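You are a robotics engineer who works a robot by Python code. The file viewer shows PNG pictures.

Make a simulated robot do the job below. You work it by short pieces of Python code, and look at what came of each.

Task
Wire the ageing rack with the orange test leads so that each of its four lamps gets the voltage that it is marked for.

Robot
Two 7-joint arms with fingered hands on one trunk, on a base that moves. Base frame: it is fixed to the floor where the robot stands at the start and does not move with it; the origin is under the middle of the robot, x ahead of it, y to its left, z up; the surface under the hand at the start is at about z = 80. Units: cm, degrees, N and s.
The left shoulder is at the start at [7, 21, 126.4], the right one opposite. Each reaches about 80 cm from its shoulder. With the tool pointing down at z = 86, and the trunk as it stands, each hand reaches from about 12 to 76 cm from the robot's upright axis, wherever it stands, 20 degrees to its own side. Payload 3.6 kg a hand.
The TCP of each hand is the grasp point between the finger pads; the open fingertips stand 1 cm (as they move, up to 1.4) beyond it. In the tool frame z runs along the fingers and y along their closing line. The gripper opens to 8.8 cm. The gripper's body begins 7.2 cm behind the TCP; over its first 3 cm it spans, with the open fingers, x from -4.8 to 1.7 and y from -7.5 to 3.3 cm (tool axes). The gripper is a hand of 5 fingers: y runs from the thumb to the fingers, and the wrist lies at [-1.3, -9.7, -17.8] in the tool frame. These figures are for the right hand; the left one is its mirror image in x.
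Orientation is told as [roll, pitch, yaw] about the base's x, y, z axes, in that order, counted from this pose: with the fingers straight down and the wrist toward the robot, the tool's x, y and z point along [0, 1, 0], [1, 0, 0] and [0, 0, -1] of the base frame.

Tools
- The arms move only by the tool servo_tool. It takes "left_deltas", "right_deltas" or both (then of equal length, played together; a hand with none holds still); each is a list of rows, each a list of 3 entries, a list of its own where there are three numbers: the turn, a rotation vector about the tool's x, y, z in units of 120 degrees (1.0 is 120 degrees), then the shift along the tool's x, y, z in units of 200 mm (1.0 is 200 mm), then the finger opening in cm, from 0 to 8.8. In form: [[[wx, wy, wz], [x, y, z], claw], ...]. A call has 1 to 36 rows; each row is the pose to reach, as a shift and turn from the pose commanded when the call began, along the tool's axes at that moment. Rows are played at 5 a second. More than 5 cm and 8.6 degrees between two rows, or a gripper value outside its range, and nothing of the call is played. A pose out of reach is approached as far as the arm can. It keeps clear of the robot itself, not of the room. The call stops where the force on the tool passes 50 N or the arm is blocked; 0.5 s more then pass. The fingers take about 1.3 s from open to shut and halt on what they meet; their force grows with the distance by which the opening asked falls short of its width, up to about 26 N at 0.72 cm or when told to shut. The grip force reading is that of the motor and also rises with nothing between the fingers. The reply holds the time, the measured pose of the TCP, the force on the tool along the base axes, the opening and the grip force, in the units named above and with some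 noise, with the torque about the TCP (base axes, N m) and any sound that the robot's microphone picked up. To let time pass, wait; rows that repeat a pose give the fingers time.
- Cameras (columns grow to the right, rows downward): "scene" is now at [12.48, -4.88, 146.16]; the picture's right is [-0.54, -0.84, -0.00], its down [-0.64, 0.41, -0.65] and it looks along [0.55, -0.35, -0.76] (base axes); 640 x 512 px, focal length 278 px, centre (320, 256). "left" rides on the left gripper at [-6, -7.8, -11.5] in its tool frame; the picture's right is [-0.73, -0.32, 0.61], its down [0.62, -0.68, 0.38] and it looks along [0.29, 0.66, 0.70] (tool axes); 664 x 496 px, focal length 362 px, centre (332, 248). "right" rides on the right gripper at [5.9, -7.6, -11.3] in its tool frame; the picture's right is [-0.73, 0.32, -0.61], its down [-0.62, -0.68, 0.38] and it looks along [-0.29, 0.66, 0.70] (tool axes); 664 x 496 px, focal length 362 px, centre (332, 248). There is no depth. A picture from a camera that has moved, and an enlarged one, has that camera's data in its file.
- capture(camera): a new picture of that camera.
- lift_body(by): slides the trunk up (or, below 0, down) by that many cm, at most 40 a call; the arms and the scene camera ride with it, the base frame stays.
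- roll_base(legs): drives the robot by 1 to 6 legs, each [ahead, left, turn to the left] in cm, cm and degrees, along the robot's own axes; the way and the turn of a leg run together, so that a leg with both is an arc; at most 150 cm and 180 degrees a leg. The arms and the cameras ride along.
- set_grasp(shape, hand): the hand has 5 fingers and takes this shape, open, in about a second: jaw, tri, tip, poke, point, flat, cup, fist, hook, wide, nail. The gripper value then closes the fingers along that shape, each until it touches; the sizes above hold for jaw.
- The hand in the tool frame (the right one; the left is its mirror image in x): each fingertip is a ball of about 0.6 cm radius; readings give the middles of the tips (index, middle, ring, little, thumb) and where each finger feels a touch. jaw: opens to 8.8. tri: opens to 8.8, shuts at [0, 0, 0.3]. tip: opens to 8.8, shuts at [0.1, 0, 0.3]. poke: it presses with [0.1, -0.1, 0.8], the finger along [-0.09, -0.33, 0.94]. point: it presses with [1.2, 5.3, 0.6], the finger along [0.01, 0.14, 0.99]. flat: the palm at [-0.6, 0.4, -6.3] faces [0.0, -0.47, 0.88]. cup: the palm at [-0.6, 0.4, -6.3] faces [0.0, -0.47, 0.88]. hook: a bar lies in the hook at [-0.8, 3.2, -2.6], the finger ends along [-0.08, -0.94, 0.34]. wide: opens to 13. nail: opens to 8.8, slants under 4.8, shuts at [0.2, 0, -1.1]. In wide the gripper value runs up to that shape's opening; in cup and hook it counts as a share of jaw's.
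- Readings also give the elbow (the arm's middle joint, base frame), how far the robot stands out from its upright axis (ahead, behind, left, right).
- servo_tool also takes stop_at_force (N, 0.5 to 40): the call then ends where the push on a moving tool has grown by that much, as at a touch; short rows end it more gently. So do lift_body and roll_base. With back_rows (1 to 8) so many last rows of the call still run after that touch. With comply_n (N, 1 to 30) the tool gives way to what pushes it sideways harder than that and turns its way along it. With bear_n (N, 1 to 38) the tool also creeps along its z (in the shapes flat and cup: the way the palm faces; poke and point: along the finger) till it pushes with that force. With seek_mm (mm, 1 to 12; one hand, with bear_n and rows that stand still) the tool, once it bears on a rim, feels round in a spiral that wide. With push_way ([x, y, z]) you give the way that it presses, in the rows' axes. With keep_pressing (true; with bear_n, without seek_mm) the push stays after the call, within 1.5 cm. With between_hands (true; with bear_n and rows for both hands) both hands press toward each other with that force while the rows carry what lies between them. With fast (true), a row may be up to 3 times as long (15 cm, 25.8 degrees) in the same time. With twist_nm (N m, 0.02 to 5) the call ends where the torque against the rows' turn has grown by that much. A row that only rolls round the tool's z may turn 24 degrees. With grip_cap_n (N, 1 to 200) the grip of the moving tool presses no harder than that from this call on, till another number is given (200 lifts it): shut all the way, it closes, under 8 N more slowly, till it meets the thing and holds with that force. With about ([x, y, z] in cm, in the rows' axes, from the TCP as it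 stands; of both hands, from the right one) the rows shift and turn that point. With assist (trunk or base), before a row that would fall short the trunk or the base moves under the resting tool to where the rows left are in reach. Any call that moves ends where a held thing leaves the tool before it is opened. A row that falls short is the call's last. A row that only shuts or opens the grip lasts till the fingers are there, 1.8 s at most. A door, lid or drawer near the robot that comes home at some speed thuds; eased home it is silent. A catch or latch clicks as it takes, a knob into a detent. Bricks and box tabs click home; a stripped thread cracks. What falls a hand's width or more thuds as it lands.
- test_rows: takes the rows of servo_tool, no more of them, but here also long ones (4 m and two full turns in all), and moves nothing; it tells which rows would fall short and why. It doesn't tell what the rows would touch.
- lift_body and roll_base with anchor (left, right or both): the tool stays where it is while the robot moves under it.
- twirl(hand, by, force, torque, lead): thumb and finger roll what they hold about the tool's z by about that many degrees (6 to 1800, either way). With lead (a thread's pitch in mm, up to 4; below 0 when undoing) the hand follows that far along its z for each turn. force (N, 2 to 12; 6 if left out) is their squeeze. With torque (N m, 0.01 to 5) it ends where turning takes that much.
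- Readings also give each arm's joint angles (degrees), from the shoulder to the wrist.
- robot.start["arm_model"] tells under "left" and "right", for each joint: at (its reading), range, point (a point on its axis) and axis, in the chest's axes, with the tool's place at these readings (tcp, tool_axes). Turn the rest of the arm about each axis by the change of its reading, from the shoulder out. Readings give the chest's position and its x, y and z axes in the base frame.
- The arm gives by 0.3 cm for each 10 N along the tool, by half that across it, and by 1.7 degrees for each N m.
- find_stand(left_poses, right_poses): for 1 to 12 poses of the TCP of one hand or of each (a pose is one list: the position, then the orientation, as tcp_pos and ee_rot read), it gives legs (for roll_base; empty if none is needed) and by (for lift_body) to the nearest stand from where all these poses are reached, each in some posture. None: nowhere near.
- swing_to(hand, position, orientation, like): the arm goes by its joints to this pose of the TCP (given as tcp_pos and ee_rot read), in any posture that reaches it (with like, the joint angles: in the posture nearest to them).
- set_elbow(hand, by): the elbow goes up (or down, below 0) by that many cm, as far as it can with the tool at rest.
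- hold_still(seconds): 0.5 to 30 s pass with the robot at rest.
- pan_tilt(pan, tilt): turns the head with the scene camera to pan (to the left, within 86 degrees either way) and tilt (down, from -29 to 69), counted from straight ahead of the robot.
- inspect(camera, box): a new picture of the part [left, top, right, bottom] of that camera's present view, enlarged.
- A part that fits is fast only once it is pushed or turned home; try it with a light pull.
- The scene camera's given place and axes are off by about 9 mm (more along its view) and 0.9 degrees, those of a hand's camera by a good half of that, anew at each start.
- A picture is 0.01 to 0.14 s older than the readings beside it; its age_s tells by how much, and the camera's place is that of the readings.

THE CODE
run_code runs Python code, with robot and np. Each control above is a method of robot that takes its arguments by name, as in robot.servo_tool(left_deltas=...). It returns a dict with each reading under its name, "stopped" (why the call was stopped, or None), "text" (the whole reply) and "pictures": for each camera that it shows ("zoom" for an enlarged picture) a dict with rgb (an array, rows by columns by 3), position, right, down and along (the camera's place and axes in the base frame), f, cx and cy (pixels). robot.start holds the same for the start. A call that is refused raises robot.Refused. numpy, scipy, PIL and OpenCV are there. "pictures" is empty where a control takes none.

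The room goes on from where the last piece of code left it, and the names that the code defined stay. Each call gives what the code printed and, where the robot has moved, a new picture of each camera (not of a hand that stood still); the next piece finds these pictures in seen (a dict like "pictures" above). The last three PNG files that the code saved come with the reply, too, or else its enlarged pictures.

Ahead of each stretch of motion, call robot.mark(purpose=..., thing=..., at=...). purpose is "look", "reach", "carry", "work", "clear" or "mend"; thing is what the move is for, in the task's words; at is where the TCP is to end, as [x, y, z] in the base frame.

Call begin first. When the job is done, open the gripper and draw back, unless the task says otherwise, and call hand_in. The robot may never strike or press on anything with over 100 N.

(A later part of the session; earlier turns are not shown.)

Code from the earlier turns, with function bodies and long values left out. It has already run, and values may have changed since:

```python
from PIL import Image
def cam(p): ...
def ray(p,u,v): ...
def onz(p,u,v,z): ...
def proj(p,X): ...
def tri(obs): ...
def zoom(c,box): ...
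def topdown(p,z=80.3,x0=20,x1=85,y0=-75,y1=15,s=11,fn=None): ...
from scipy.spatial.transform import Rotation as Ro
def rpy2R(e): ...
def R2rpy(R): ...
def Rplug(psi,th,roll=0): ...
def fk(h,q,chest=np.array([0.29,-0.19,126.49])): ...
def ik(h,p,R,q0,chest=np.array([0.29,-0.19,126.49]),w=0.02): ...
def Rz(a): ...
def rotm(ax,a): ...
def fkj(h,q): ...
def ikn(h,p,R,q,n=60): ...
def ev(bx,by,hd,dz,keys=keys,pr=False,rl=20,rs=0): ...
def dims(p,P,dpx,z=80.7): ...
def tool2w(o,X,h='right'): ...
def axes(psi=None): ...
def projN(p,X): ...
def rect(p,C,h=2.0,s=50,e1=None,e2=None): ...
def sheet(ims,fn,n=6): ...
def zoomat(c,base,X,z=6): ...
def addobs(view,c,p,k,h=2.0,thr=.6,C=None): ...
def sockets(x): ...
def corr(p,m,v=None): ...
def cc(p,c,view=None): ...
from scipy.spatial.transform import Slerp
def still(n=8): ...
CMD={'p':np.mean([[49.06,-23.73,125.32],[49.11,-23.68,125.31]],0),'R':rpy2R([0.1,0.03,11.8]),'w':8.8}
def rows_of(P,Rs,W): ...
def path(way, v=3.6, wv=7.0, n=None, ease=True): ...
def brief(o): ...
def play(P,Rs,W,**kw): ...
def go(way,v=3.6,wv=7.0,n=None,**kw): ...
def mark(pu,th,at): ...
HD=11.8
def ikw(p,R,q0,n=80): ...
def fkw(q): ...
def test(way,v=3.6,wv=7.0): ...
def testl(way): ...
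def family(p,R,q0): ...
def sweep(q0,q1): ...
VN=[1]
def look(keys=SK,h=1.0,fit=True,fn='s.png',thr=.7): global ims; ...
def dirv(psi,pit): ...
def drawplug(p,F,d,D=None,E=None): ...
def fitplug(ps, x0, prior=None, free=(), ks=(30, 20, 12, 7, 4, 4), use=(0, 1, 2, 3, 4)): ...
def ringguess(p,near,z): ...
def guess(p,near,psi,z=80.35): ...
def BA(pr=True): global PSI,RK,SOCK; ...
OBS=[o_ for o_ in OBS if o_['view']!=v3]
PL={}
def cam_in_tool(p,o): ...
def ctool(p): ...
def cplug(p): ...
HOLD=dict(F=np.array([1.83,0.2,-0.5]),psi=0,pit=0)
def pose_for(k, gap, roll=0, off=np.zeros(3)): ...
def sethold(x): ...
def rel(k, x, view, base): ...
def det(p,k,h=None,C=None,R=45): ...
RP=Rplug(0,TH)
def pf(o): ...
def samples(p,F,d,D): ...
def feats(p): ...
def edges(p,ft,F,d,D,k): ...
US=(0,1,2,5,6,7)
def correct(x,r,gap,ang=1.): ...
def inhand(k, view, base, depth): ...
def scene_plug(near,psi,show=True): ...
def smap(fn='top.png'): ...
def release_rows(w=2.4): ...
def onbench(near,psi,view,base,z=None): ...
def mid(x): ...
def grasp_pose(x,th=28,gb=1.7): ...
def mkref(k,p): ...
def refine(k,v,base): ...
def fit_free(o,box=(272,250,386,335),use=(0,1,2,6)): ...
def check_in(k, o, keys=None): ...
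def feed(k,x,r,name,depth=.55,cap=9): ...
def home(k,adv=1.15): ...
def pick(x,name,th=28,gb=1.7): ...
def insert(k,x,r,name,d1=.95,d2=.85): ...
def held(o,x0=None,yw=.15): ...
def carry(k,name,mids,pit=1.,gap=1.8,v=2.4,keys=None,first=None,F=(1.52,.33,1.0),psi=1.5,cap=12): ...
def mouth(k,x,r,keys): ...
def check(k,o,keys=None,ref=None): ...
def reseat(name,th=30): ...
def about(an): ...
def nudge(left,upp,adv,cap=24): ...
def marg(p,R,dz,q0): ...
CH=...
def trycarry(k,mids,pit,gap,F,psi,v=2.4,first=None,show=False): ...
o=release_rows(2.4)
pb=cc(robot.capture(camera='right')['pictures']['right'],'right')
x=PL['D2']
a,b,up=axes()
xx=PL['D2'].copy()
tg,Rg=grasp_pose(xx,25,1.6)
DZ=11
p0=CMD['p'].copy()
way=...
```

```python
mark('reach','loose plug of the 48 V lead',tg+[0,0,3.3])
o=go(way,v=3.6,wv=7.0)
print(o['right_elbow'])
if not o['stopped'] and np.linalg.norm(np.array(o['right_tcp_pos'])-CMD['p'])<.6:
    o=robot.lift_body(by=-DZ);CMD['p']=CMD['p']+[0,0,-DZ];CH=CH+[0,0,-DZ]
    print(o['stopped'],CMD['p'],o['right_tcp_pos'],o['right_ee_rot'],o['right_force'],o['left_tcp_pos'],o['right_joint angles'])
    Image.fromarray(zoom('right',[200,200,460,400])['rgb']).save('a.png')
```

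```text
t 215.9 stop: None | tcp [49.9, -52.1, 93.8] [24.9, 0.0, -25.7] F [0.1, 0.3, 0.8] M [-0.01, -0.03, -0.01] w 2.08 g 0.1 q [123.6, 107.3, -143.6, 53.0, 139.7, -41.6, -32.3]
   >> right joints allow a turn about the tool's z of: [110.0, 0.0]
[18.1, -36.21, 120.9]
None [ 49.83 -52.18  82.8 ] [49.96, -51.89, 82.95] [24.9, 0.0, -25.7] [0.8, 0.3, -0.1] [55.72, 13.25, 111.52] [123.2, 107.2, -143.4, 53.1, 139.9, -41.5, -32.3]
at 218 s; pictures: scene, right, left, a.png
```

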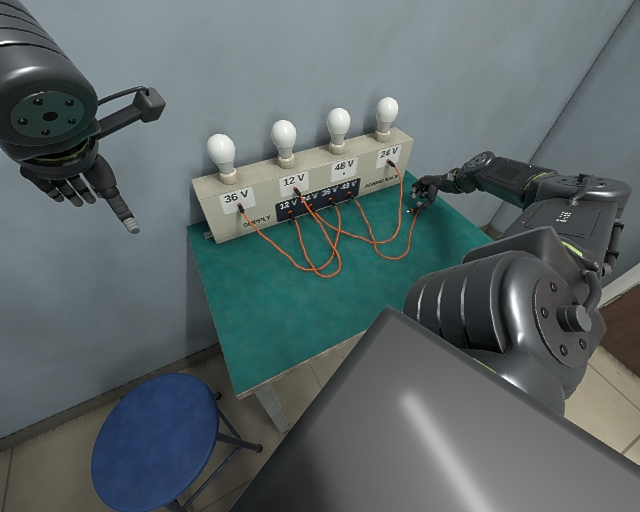

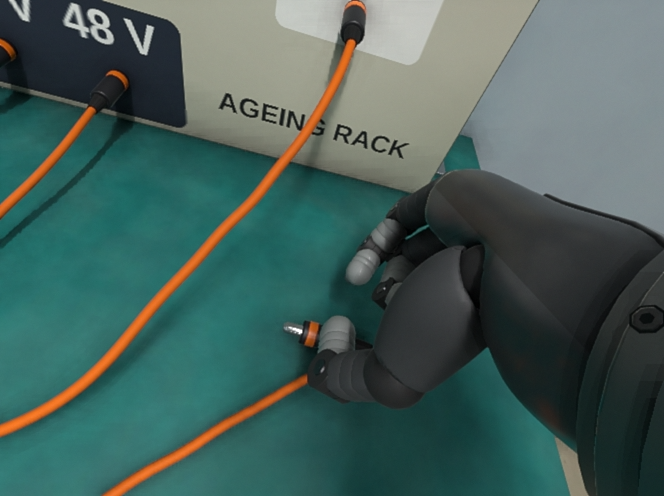

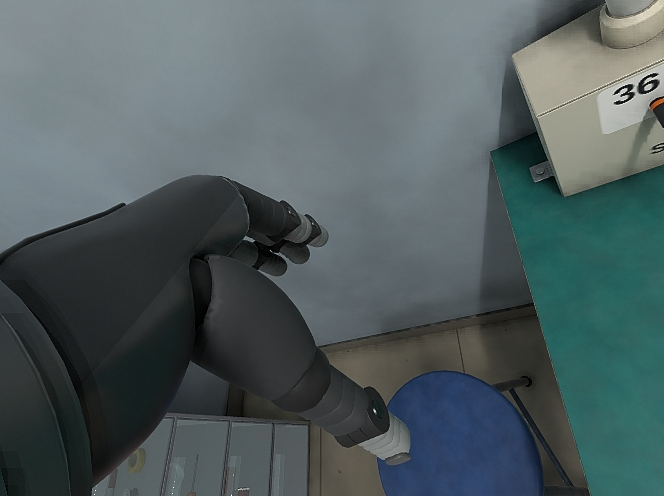

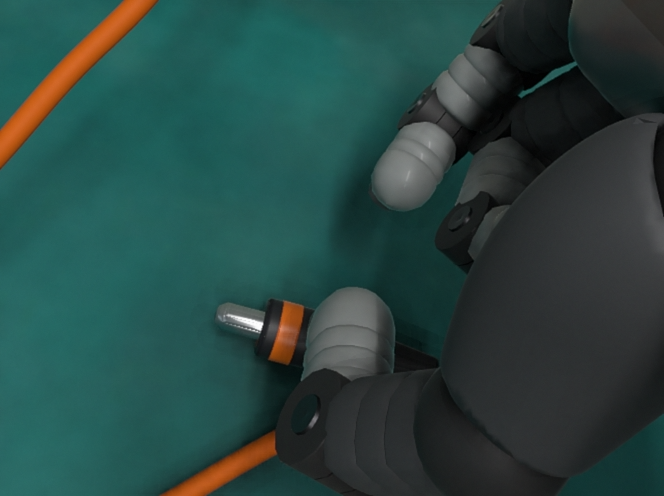

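```python
v,base=look(['L48'],thr=.6,fn='s.png')
try:
    x,im=onbench(mid(PL['D2']),74.5,v,base);print(x)
except Exception as e: print(e);x=PL['D2'];im=base['rgb']
xs,ims_=scene_plug(mid(x),x[3]);print(xs)
sheet([im,ims_],'a.png')
pb=cc(zoom('right',[230,280,420,422]),'right',v)
t1=topdown(pb,z=80.25,x0=44,x1=55,y0=-57,y1=-45,s=50)
bc=cc(robot.capture(camera='scene')['pictures']['scene'],'scene');ps=cc(zoomat('scene',bc,mid(x),6),'scene')
t2=topdown(ps,z=80.25,x0=44,x1=55,y0=-57,y1=-45,s=50)
sheet([t1,t2],'top.png')
print(o['right_fingertips'])
```

```text
rack [ 67.29 -30.47 -11.48  90.5   83.21  14.99   6.4 ] sd [0.03 0.03 0.06 0.12 0.12] | right mount [-0.23  0.06 -1.57 -0.11 -0.22  0.01] | last view [-0.01  0.02 -0.02  0.01  0.   -0.  ]
res rms 0.004 max 0.016 [] cost 50.3 140
plug [ 49.97 -50.86  80.56  74.73   0.3 ] sd [0.   0.   0.   0.3  0.31] n [45] med 0.12
[ 49.97 -50.86  80.56  74.73   0.3 ]
plug [ 49.96 -50.93  80.56  73.34   0.47] sd [0.03 0.03 0.01 1.66 0.3 ] n [46] med 0.22
[ 49.96 -50.93  80.56  73.34   0.47]
[[0.12, 1.62, -0.97], [-0.68, -0.3, -4.01], [-2.11, -0.57, -4.74], [-3.0, -0.68, -5.2], [0.11, -1.75, -1.23]]
at 218 s; pictures: a.png, top.png
```

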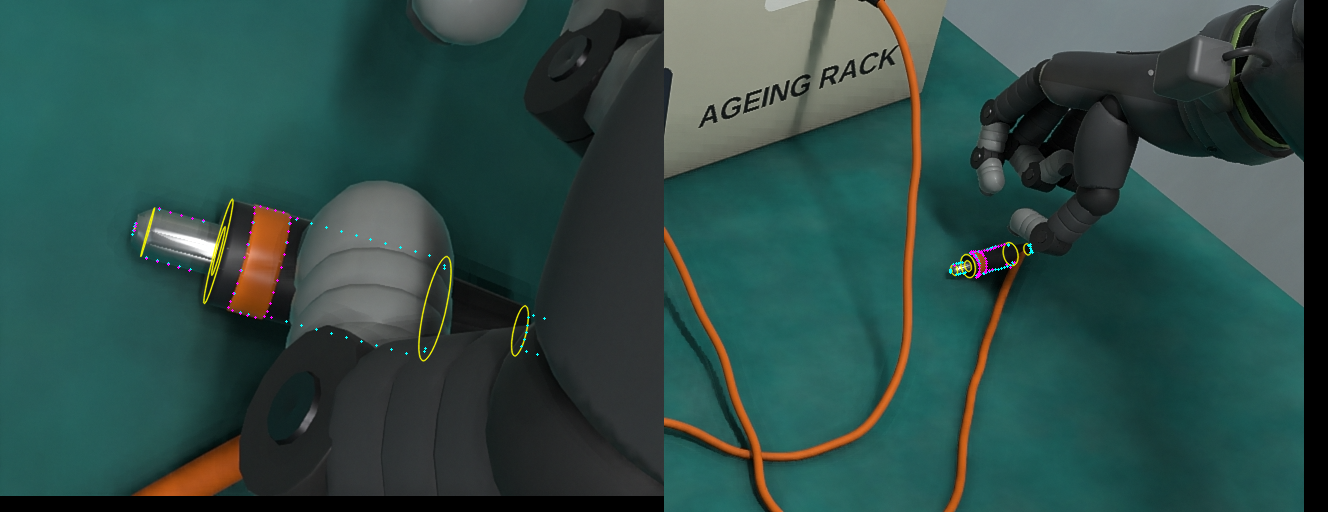

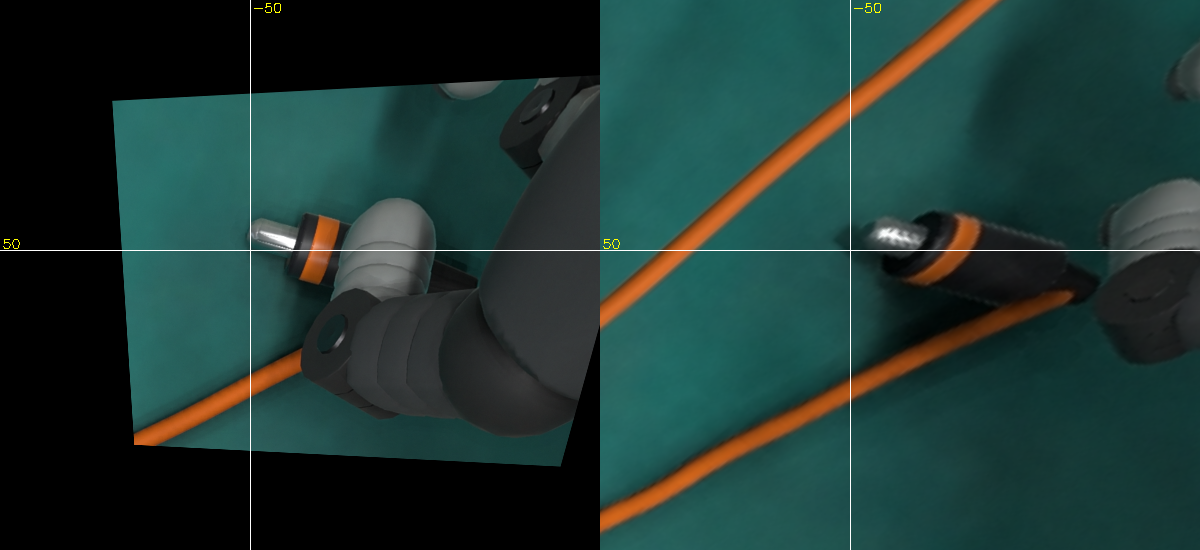

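```python
PL['D2']=x.copy()
off=np.array([.12,.25,.12])
def gp(s,hd,th=25):
    c=x[:3]-s*dirv(x[3],0);xx=np.r_[c,hd,0];t,R=grasp_pose(xx,th,0);return t-off,R
t0,Rg=gp(.55,64);t1,_=gp(1.8,64)
lft=dirv(x[3]+90,0)
t0=t0-.05*lft
print(t0,t1)
P=[t0+[0,0,2.3],t0+[0,0,1.4],t0+[0,0,.7],t0+[0,0,.25],t0+(t1-t0)*.1+[0,0,.08],t0+(t1-t0)*.4+[0,0,.05],t0+(t1-t0)*.75+[0,0,.03],t1+[0,0,-.02]]
print(robot.test_rows(right_deltas=rows_of(P,[Rg]*len(P),[1.7]*len(P)))['text'].split('\n')[0])
mark('reach','loose plug of the 48 V lead',t1)
o=play(P,[Rg]*len(P),[1.7]*len(P),stop_at_force=8);pf(o)
z=zoom('right',[262,240,400,346]);p=cplug(z);Image.fromarray(z['rgb']).save('b.png')
try:
    xh,im=fitplug([p],guess(p,[1.5,0.4,.95],10,z=.95),prior=lambda y:[(y[2]-1.05)/.05,(y[4]-3)/2],use=US);Image.fromarray(im[0]).save('a.png')
except Exception as e: print(e)
bc=cc(robot.capture(camera='scene')['pictures']['scene'],'scene');Image.fromarray(zoomat('scene',bc,mid(x),6)['rgb']).save('s.png')
```

```text
[ 49.99 -51.4   79.38] [ 49.61 -52.59  79.38]
every row is in reach
t 220.6 stop: None | tcp [49.7, -52.58, 79.58] [24.9, 0.1, -25.7] F [-0.5, 1.2, 2.0] M [0.0, 0.03, -0.02] w 1.72 g 0.1 q [153.2, 116.9, -146.8, 44.2, 111.7, -51.6, -30.3]
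   >> right joints allow a turn about the tool's z of: [100.0, -10.0]
tips [array([-0.33, -1.52,  1.02]), array([-0.27,  1.53,  1.14])] touch []
plug [ 1.05  0.35  0.86 17.31  2.4 ] sd [0.01 0.03 0.05 0.4  0.57] n [62] med 0.3
at 221 s; pictures: scene, right, b.png, a.png, s.png
```

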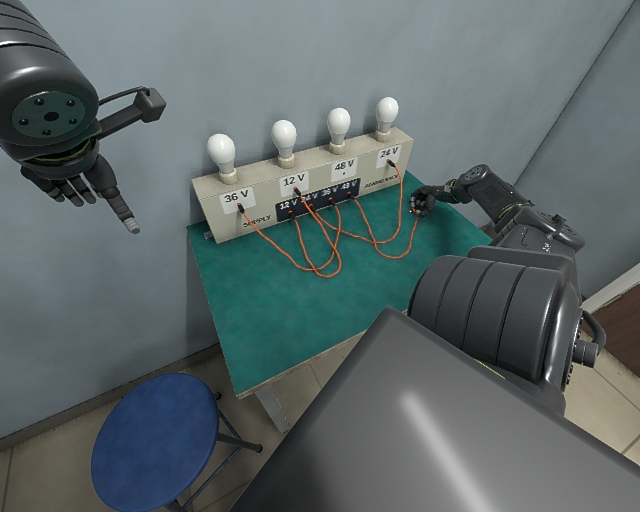

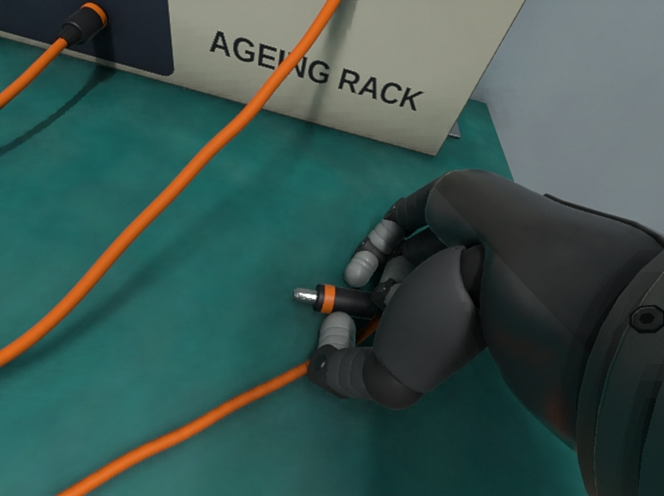

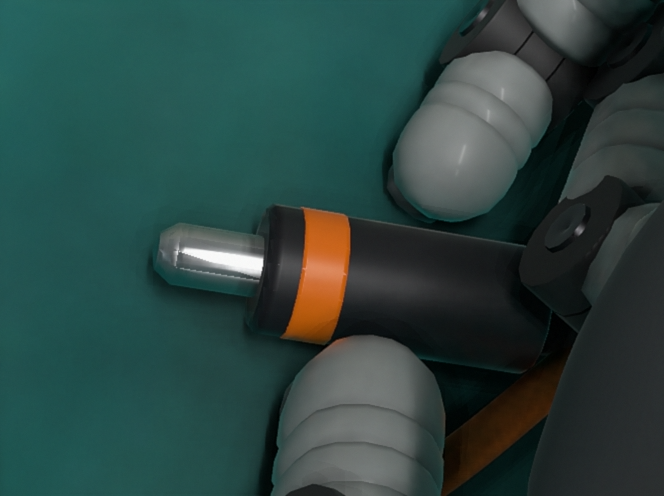

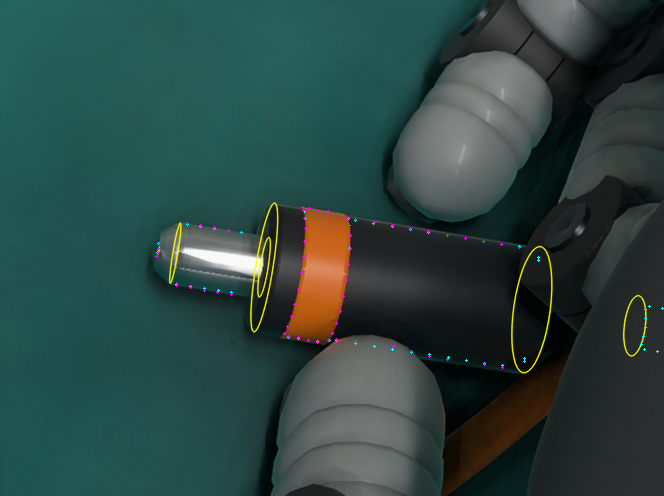

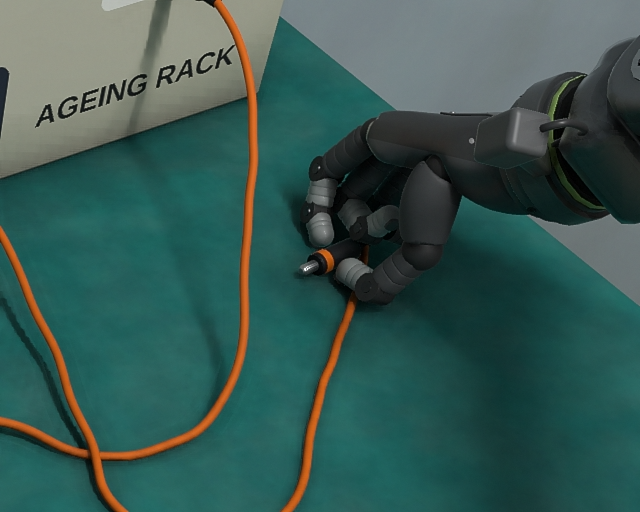

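```python
p0=CMD['p'].copy();R0_=CMD['R']
pp=np.array([0.15,-0.1,-1.1]);c=p0+R0_@pp
hds=[64,64,61,55,48,41,34,29,27];dzs=[0,0,.15,.3,.35,.35,.3,.15,.05]
Rs=[Rplug(h,25) for h in hds];P=[c-R@pp+[0,0,d] for R,d in zip(Rs,dzs)]
print(robot.test_rows(right_deltas=rows_of(P,Rs,[0]*len(P)))['text'].split('\n')[0])
mark('work','loose plug of the 48 V lead',P[-1])
o=play(P,Rs,[0]*len(P),grip_cap_n=10);pf(o)
xh,im,z=held(o,np.array([1.1,.45,1.,12,3.]));Image.fromarray(im).save('a.png')
bc=cc(robot.capture(camera='scene')['pictures']['scene'],'scene');Image.fromarray(zoomat('scene',bc,mid(x),6)['rgb']).save('s.png')
```

```text
every row is in reach
t 224.1 stop: None | tcp [49.71, -52.67, 79.7] [24.7, -0.1, -62.6] F [-0.3, -0.1, 0.4] M [0.01, -0.01, 0.0] w 0.6 g 4.8 q [119.1, 114.9, -140.5, 75.5, 60.6, -23.2, 68.1]
   >> right joints allow a turn about the tool's z of: [100.0, -10.0]
tips [array([-0.17, -0.65,  1.04]), array([-0.38,  1.3 ,  1.08])] touch [(0, array([-0.27, -0.35,  0.96])), (4, array([-0.19,  0.78,  0.99]))]
plug [ 0.94  0.52  1.12 11.31  4.26] sd [0.01 0.02 0.03 0.45 0.71] n [56] med 0.34
plug [0.92 0.46 1.03 9.56 1.88] sd [0.   0.02 0.03 0.26 0.35] n [55] med 0.43
tips [array([-0.17, -0.65,  1.04]), array([-0.38,  1.3 ,  1.08])] touch [(0, array([-0.27, -0.35,  0.96])), (4, array([-0.19,  0.78,  0.99]))]
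centre at pinch: left 0.25 up 0.99
at 224 s; pictures: scene, right, a.png, s.png
```

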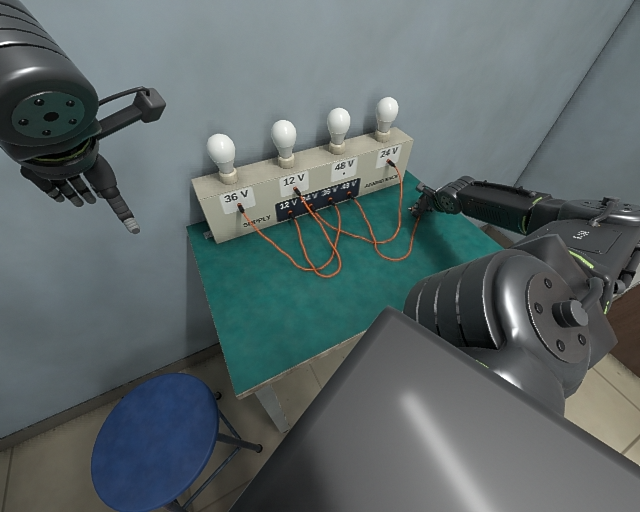

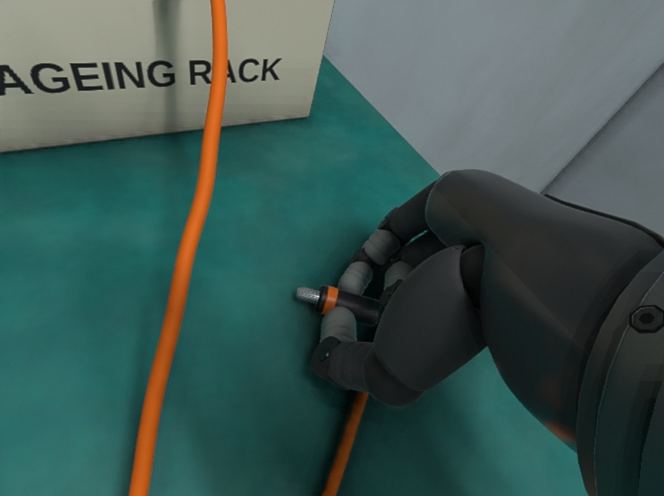

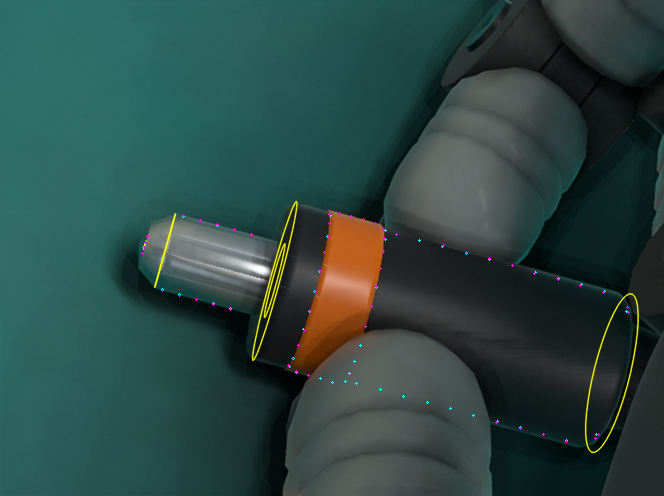

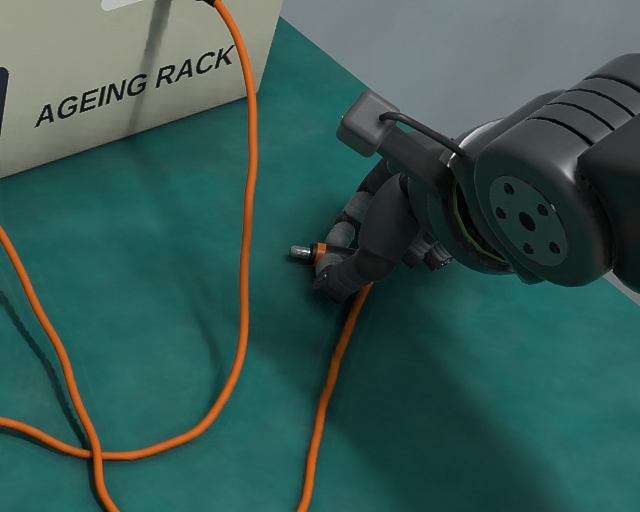

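```python
Rw=CMD['R']@RP.T;front=CMD['p']+Rw@xh[:3];d=Rw@dirv(10.3,2.5);hd=np.degrees(np.arctan2(d[1],d[0]));print(front,hd)
xx=np.r_[front[:2],80.56,hd,0];c=xx[:3]-1.82*dirv(hd,0)
tg,Rg=grasp_pose(np.r_[c,hd-1.5,0],29,0);tg[2]-=.13;tg[:2]+=.1*dirv(hd+90,0)[:2];print(tg,CMD['p'])
p0=CMD['p'].copy();R0_=CMD['R'];sl=Slerp([0,1],Ro.from_matrix([R0_,Rg]))
P=[p0,p0+(tg-p0)*.4+[0,0,.22],p0+(tg-p0)*.9+[0,0,.22],tg];Rs=[R0_]+list(sl([.4,.9,1]).as_matrix())
mark('reach','loose plug of the 48 V lead',tg)
o=play(P,Rs,[2.,2.,2.,2.],grip_cap_n=10);pf(o)
z=zoom('right',[262,240,400,346]);p=cplug(z)
xh,im=fitplug([p],guess(p,[1.5,0.1,.95],2,z=.95),prior=lambda y:[(y[2]-.95)/.05,(y[4]+1)/2],use=US);Image.fromarray(im[0]).save('a.png')
```

```text
[ 50.37 -51.94  80.38] 37.29041314769515
[ 49.25 -52.81  79.4 ] [ 49.72 -52.79  79.41]
t 226.2 stop: None | tcp [49.17, -52.71, 79.75] [28.7, -0.3, -54.1] F [1.0, 0.0, 0.1] M [-0.02, -0.01, 0.02] w 2.08 g 0.1 q [118.7, 115.3, -141.1, 69.8, 100.3, -17.7, 25.1]
   >> right joints allow a turn about the tool's z of: [0.0, 0.0]
tips [array([-0.28, -1.51,  1.  ]), array([-0.4 ,  1.64,  1.07])] touch []
plug [ 1.5   0.09  0.95  2.66 -0.74] sd [0.   0.02 0.02 0.27 0.37] n [63] med 0.3
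at 226 s; pictures: scene, right, a.png
```

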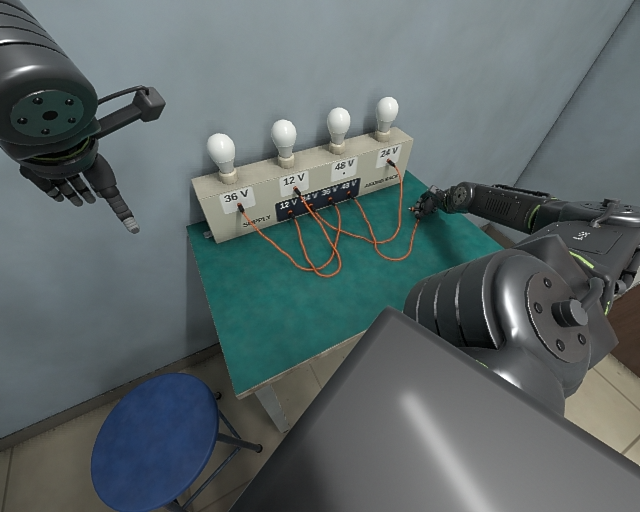

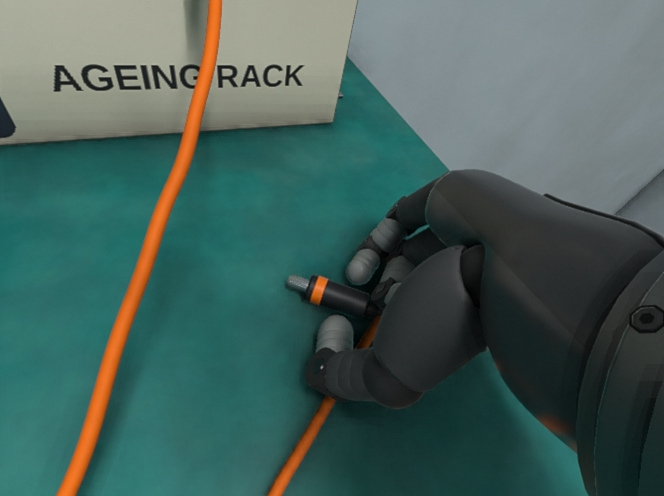

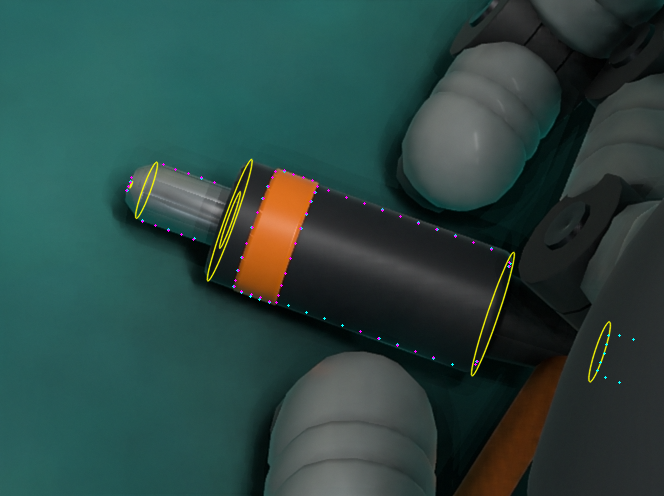

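```python
tg=CMD['p']+[0,0,-.22];Rg=CMD['R']
o=play([tg]*4,[Rg]*4,[2.0,0,0,0],grip_cap_n=10);pf(o)
xh,im,z=held(o);Image.fromarray(im).save('a.png');print(xh)
qn=np.array(o['right_joint angles'])
HOLD.update(F=np.array((1.48,.4,1.05)),psi=5,pit=2);p1,R1=pose_for('L48',-1.2);print(p1)
for dz in(-11,-6,-3,0,3): print(dz,marg(p1,R1,dz,np.array([-6,18,8,99,-17,-64,95.])),marg(p1,R1,dz,np.array([87,52,-126,83,56,-79,170.])))
```

```text
t 227.7 stop: None | tcp [49.24, -52.66, 79.51] [28.7, -0.3, -54.1] F [-0.4, 1.0, 2.7] M [0.02, 0.03, 0.0] w 0.81 g 9.9 q [119.6, 115.2, -141.9, 69.4, 100.5, -17.7, 24.7]
   >> right joints allow a turn about the tool's z of: [0.0, 0.0]
tips [array([-0.11, -0.66,  1.13]), array([-0.29,  1.23,  1.16])] touch [(0, array([-0.15, -0.34,  1.19])), (4, array([-0.26,  0.97,  1.  ]))]
plug [ 1.36  0.56  1.4  12.21  6.91] sd [0.   0.03 0.05 0.41 0.57] n [58] med 0.33
plug [ 1.35  0.52  1.34 10.93  4.86] sd [0.   0.02 0.03 0.29 0.42] n [58] med 0.38
tips [array([-0.11, -0.66,  1.13]), array([-0.29,  1.23,  1.16])] touch [(0, array([-0.15, -0.34,  1.19])), (4, array([-0.26,  0.97,  1.  ]))]
centre at pinch: left 0.2 up 1.2
[ 1.35  0.52  1.34 10.93  4.86]
[ 64.47 -37.82  89.51]
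-11 (array([ 87.,  -4., 107.,  87., -95., -29.,  49.]), np.float64(0.0)) (array([  99.,   76., -121.,   87.,   49.,  -79.,  149.]), np.float64(0.0))
-6 (array([ 73.,  -5.,  98.,  82., -84., -35.,  52.]), np.float64(0.0)) (array([  85.,   74., -114.,   82.,   47.,  -74.,  153.]), np.float64(0.0))
-3 (array([ 63.,  -4.,  90.,  79., -77., -40.,  57.]), np.float64(0.0)) (array([  76.,   72., -108.,   79.,   45.,  -72.,  155.]), np.float64(0.0))
0 (array([ 54.,  -3.,  83.,  75., -72., -44.,  64.]), np.float64(0.0)) (array([ 66.,  69., -99.,  75.,  42., -70., 155.]), np.float64(0.0))
3 (array([ 47.,  -0.,  76.,  69., -68., -46.,  71.]), np.float64(0.0)) (array([ 54.,  66., -87.,  69.,  38., -69., 154.]), np.float64(0.0))
at 228 s; pictures: scene, right, a.png
```

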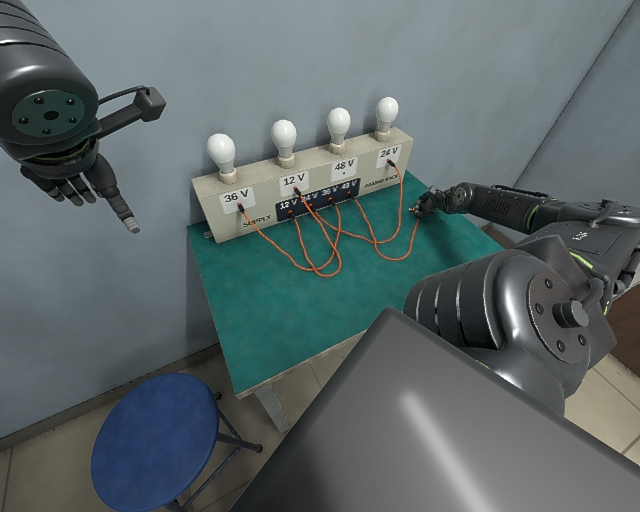

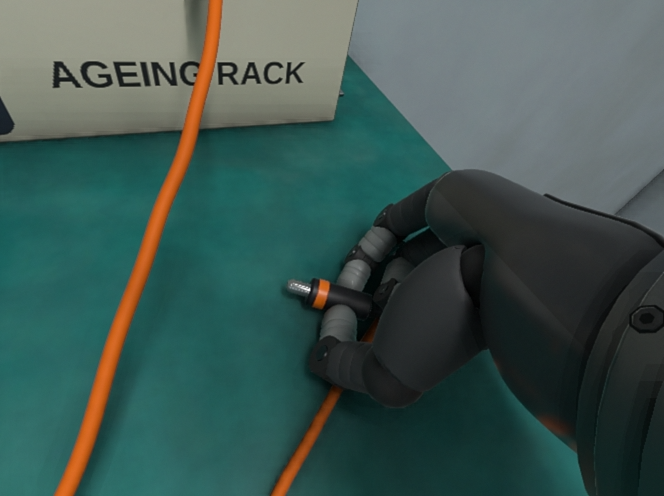

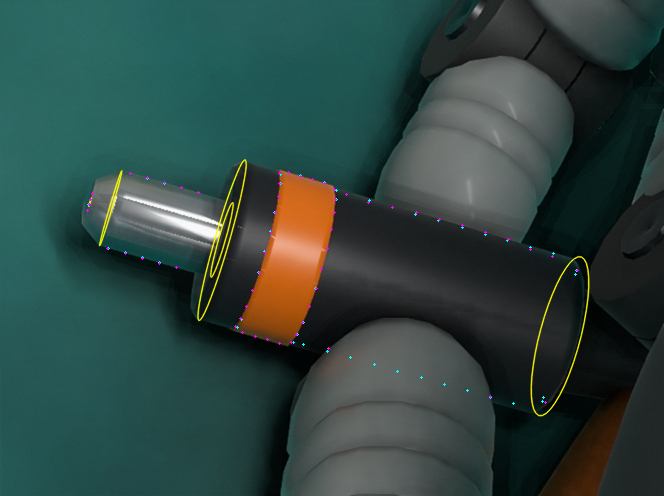

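```python
mark('carry','loose plug of the 48 V lead',CMD['p']+[0,0,10.5])
o=robot.lift_body(by=10.5);CMD['p']=CMD['p']+[0,0,10.5];CH=CH+[0,0,10.5]
print(o['stopped'],CMD['p'],o['right_tcp_pos'],o['right_ee_rot'],o['right_force'],o['right_gripper_width'],o['right_grasp_force'],o['right_joint angles'])
xh,im,z=held(o);Image.fromarray(im).save('a.png');print(xh)
```

```text
None [ 49.25 -52.81  89.68] [49.34, -52.81, 89.87] [28.7, -0.2, -54.1] [-0.3, -0.7, -0.7] 0.62 4.9 [120.7, 115.7, -142.3, 69.1, 100.0, -18.0, 24.5]
plug [ 1.37  0.53  1.26 10.03  5.83] sd [0.   0.03 0.04 0.42 0.58] n [62] med 0.3
plug [1.35 0.54 1.27 8.84 3.44] sd [0.   0.02 0.03 0.28 0.41] n [59] med 0.35
tips [array([-0.19, -0.65,  1.06]), array([-0.43,  1.28,  1.1 ])] touch [(0, array([-0.22, -0.34,  1.1 ])), (4, array([-0.29,  0.87,  1.12]))]
centre at pinch: left 0.28 up 1.17
[1.35 0.54 1.27 8.84 3.44]
at 230 s; pictures: scene, right, left, a.png
```

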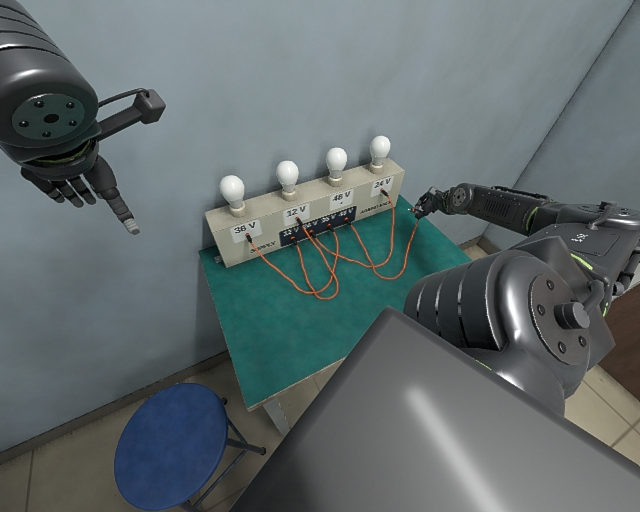

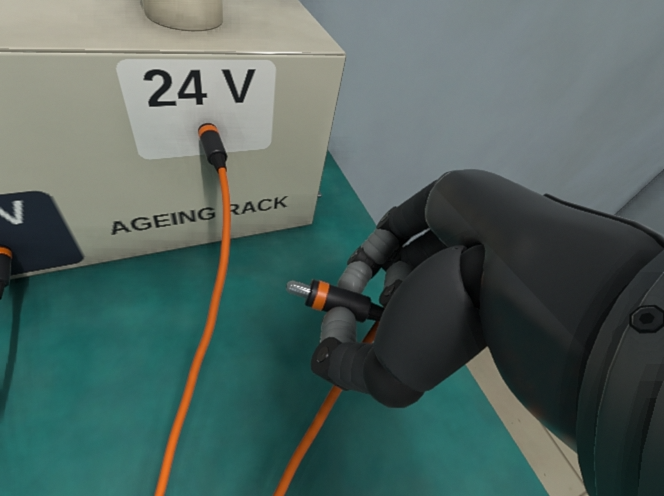

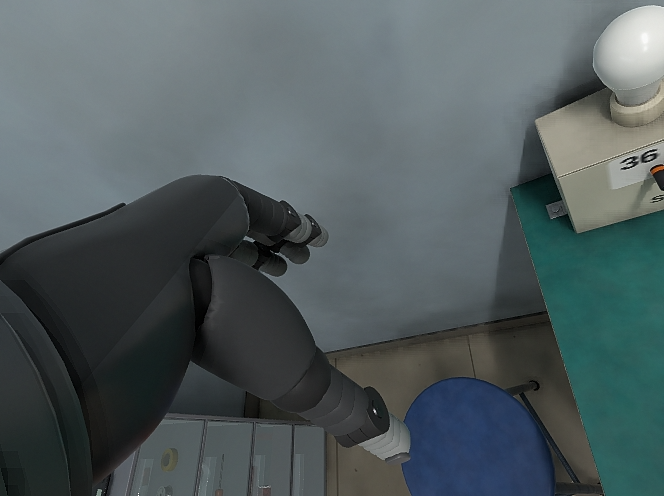

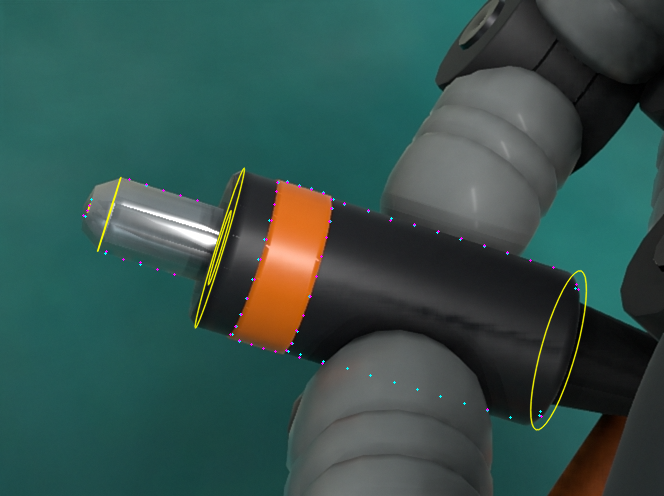

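```python
a,b,up=axes()
HOLD.update(F=np.array((1.36,.52,1.24)),psi=8.,pit=4.5)
gap=2.0;p1,R1=pose_for('L48',gap);p1=p1-np.array([.1,.15,.1]);print(p1)
way=[(np.array([51.5,-46,90.3]),Rplug(18,28),0),(np.array([56.5,-38.8,89.8]),Rplug(-6,26),0),(p1,R1,0)]
P,Rs,W=path(way,v=2.4,wv=6.)
t=robot.test_rows(right_deltas=rows_of(list(P)+[p1+(gap+1.8)*a],list(Rs)+[R1],[0]*(len(P)+1)))['text'].split('\n')[0];print(len(P),t)
if 'every row' in t:
    mark('carry','loose plug of the 48 V lead',p1)
    o=play(P,Rs,[0]*len(P),grip_cap_n=12)
    x,r=check('L48',o,['L48','L24'])
```

```text
[ 61.26 -37.39  89.28]
13 right hand would fall short: row 8, 9, 10, 11, 12, 13, 14 (row 8: joint 2, 3 at its end (1 is at the shoulder); short by 1.3 cm and 3.0 degrees; another posture of the arm reaches the last pose; with assist the robot looks for a place from which the rows are in reach)
at 230 s; pictures: scene
```

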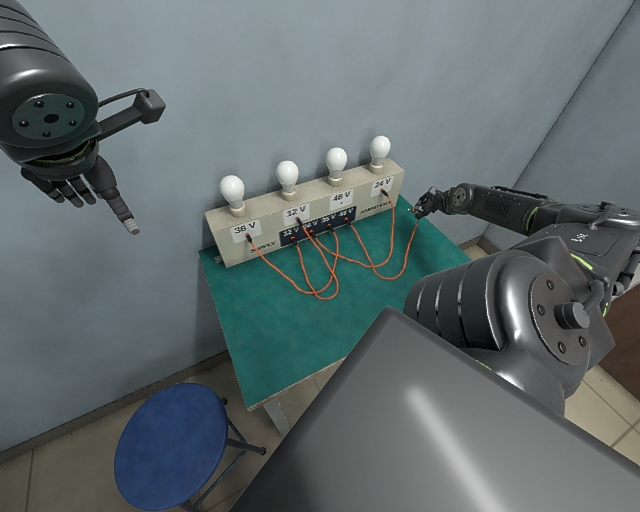

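```python
import re
def tw(way,v=2.4,wv=6.):
    P,Rs,W=path(way,v=v,wv=wv)
    t=robot.test_rows(right_deltas=rows_of(list(P)+[p1+(gap+1.8)*a],list(Rs)+[R1],[0]*(len(P)+1)))['text'].split('\n')[0]
    print(len(P),re.sub(r'row (\d+)(, \d+)+',r'row \1..',t)[:150]);return t
print(o['right_elbow'])
cands={
'a':[((53,-46,90.5),Rplug(30,28)),((58,-39.5,90),Rplug(8,26))],
'b':[((50.5,-49,90.3),Rplug(8,28)),((55,-41,89.8),Rplug(-14,26))],
'c':[((52,-45,88.5),Rplug(22,28)),((57,-38.8,88.3),Rplug(0,26))],
'd':[((52,-45,90.3),Rplug(18,35)),((57,-38.8,89.8),Rplug(-6,33))],
'e':[((52,-45,90.3),Rplug(18,20)),((57,-38.8,89.8),Rplug(-6,20))],
'f':[((52,-45,90.3),Rplug(18,28,-12)),((57,-38.8,89.8),Rplug(-6,26,-12))],
'g':[((52,-45,90.3),Rplug(18,28,12)),((57,-38.8,89.8),Rplug(-6,26,12))],
'h':[((53,-44,90),Rplug(40,28)),((58,-37.5,89.5),Rplug(20,26))],
}
for n,m in cands.items():
    print(n,end=' ');tw([(np.array(p,float),R,0) for p,R in m]+[(p1,R1,0)],v=2.0,wv=5.)
qq=np.array(o['right_joint angles'],float);ch=CH
for p,R in zip(P,Rs):
    qq,e,PP=ikn('right',Rz(-HD)@(p-ch),Rz(-HD)@R,qq,20);print(qq.round(),round(e,2))
```

```text
[14.2, -35.64, 118.62]
a 18 every row is in reach
b 18 right hand would fall short: row 11.. (row 11: joint 1, 2, 3 at its end (1 is at the shoulder); short by 0.4 cm and 1.0 degrees; another posture of th
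c 17 right hand would fall short: row 9.. (row 9: joint 2, 3 at its end (1 is at the shoulder); short by 0.4 cm and 1.0 degrees; another posture of the arm
d 16 right hand would fall short: row 9.. (row 9: joint 2, 3 at its end (1 is at the shoulder); short by 0.5 cm and 1.0 degrees; another posture of the arm
e 16 every row is in reach
f 17 right hand would fall short: row 8.. (row 8: joint 2, 3 at its end (1 is at the shoulder); short by 0.6 cm and 1.0 degrees; another posture of the arm
g 17 every row is in reach
h 22 every row is in reach
[ 111.  111. -143.   71.  101.  -11.   33.] 0.0
[  43.  100. -102.   78.  127.    9.   36.] 0.0
[ -8. 103. -60.  86. 148.  19.  30.] 0.0
[-44. 115. -39.  91. 154.  29.  47.] 0.0
[-57. 125. -35.  95. 164.  33.  55.] 0.0
[-66. 138. -35.  98. 164.  35.  70.] 3.47
[-66. 147. -37. 100. 164.  33.  81.] 7.36
[-66. 147. -36. 100. 164.  30.  86.] 6.71
[-66. 147. -38.  99. 164.  24. 100.] 7.53
[-66. 147. -39.  95. 164.  16. 119.] 14.14
[-66. 147. -39.  91. 164.   7. 132.] 19.71
[-66. 147. -39.  88. 150.   1. 151.] 21.16
[-66. 147. -37.  86. 136.  -2. 163.] 20.0
at 230 s; pictures: scene
```

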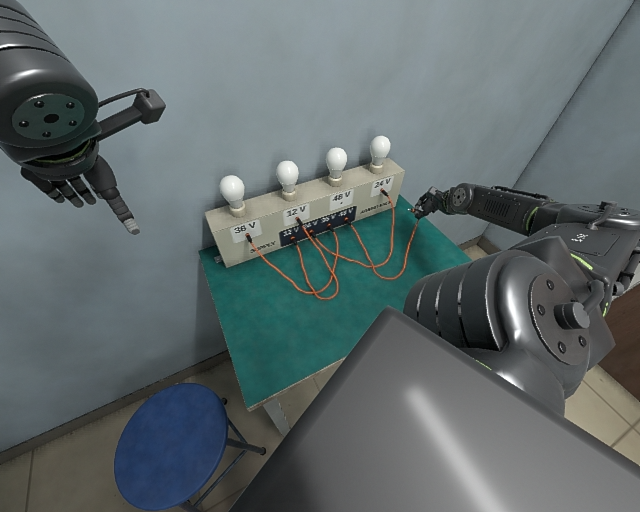

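```python
way=[(np.array([53.2,-45,90.4]),Rplug(34,26,3),0),(np.array([57.8,-38.6,89.8]),Rplug(13,24.5,3),0),(p1,R1,0)]
t=tw(way,v=2.0,wv=5.)
if 'every row' in t:
    P,Rs,W=path(way,v=2.0,wv=5.)
    mark('carry','loose plug of the 48 V lead',p1)
    o=play(P,Rs,[0]*len(P),grip_cap_n=12)
    x,r=check('L48',o,['L48','L24'])
```

```text
20 every row is in reach
t 234.7 stop: None | tcp [61.3, -37.27, 89.45] [23.4, -0.9, -109.1] F [0.3, 0.1, 0.2] M [0.03, -0.02, 0.0] w 0.61 g 5.2 q [86.5, 71.5, -125.4, 83.7, 48.9, -71.7, 162.7]
   >> right joints allow a turn about the tool's z of: [40.0, -110.0]
rack [ 67.29 -30.47 -11.5   90.55  83.25  14.98   6.39] sd [0.03 0.03 0.06 0.12 0.12] | right mount [-0.23  0.03 -1.59 -0.13 -0.2   0.03] | last view [ 0.23 -0.39 -0.61  0.53 -0.08 -1.31]
res rms 0.004 max 0.019 [] cost 113.3 142
view offset [ 0.23 -0.39 -0.61  0.53 -0.08 -1.31] -> [-0.03  0.02 -0.15  0.14 -0.15  0.12] corr 0.94
plug [1.37 0.44 1.26 9.43 5.86] sd [0.   0.02 0.03 0.38 0.54] n [57] med 0.18
plug [ 1.37  0.47  1.31 10.11  6.67] sd [0.01 0.02 0.04 0.34 0.48] n [51] med 0.28
tips [array([-0.19, -0.65,  1.06]), array([-0.44,  1.08,  1.18])] touch [(0, array([-0.24, -0.46,  1.12])), (4, array([-0.37,  0.77,  1.17]))]
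centre at pinch: left 0.18 up 1.11
L48 gap,left,up,yaw,pitch [2.24 0.08 0.13 2.35 1.88]
at 235 s; pictures: scene, right, s.png, a.png
```

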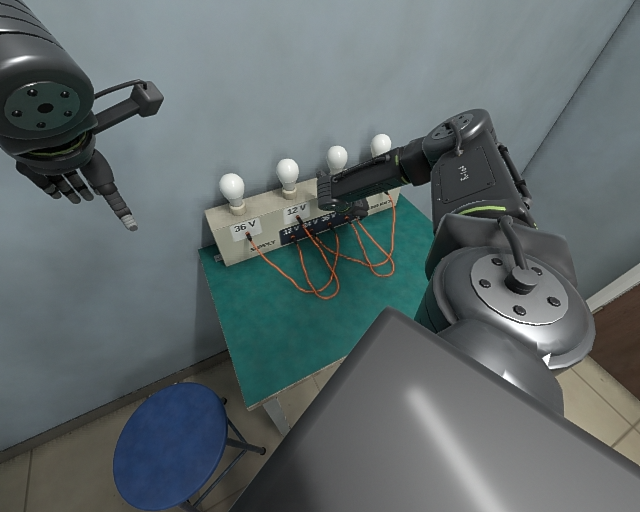

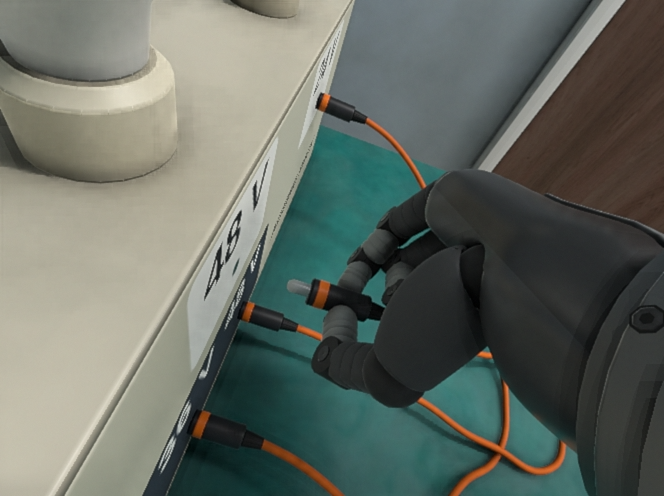

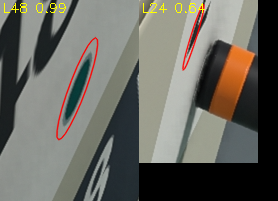

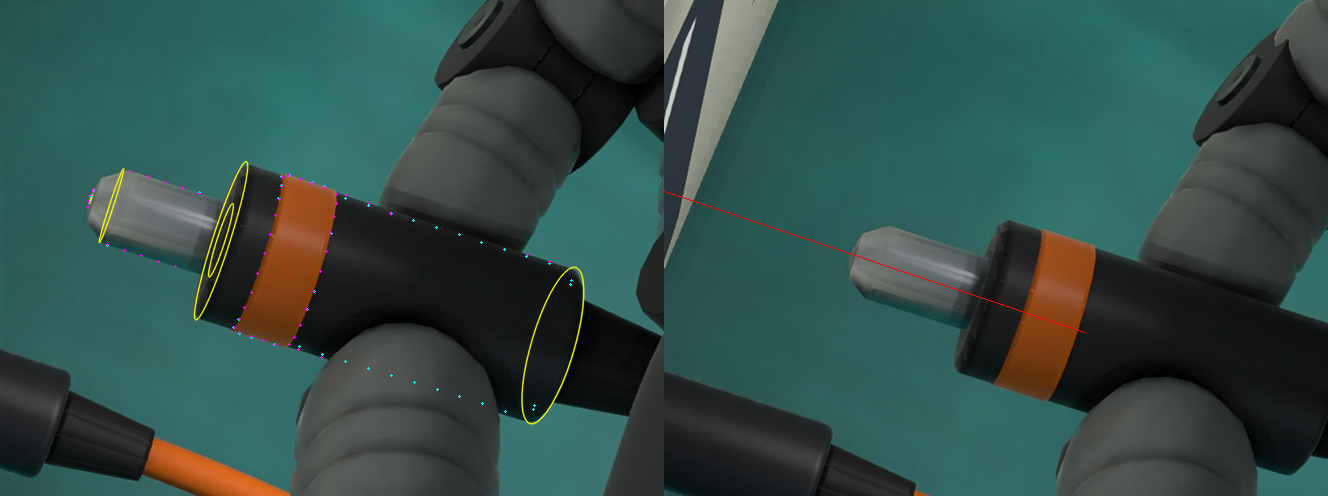

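```python
bad=[i for i,ob in enumerate(OBS) if ob['view']=='r%d'%VN[0] and ob['k']=='L24']
for i in bad[::-1]: OBS.pop(i)
BA()
x,r=check('L48',o,['L48'])
print(CMD['p'],o['right_tcp_pos'])
```

```text
rack [ 67.29 -30.47 -11.49  90.51  83.21  14.99   6.4 ] sd [0.03 0.03 0.06 0.12 0.12] | right mount [-0.23  0.06 -1.57 -0.12 -0.21  0.01] | last view [ 0.05  0.1  -0.06  0.05 -0.01  0.01]
res rms 0.004 max 0.017 [] cost 52.1 141
rack [ 67.29 -30.47 -11.49  90.51  83.22  14.99   6.4 ] sd [0.03 0.03 0.06 0.11 0.12] | right mount [-0.23  0.05 -1.58 -0.12 -0.21  0.02] | last view [ 0.04  0.09 -0.05  0.04 -0.01  0.01]
res rms 0.004 max 0.018 [] cost 53.4 142
view offset [ 0.04  0.09 -0.05  0.04 -0.01  0.01] -> [-0.03  0.05 -0.13  0.02 -0.13  0.14] corr 0.94
plug [1.36 0.45 1.23 9.46 5.86] sd [0.   0.02 0.03 0.38 0.54] n [57] med 0.18
plug [ 1.36  0.48  1.28 10.12  6.66] sd [0.01 0.02 0.04 0.34 0.48] n [51] med 0.28
tips [array([-0.19, -0.65,  1.06]), array([-0.44,  1.08,  1.18])] touch [(0, array([-0.24, -0.46,  1.12])), (4, array([-0.37,  0.77,  1.17]))]
centre at pinch: left 0.19 up 1.08
L48 gap,left,up,yaw,pitch [2.25 0.1  0.17 2.38 1.87]
[ 61.26 -37.39  89.28] [61.3, -37.27, 89.45]
at 235 s; pictures: s.png, a.png
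```

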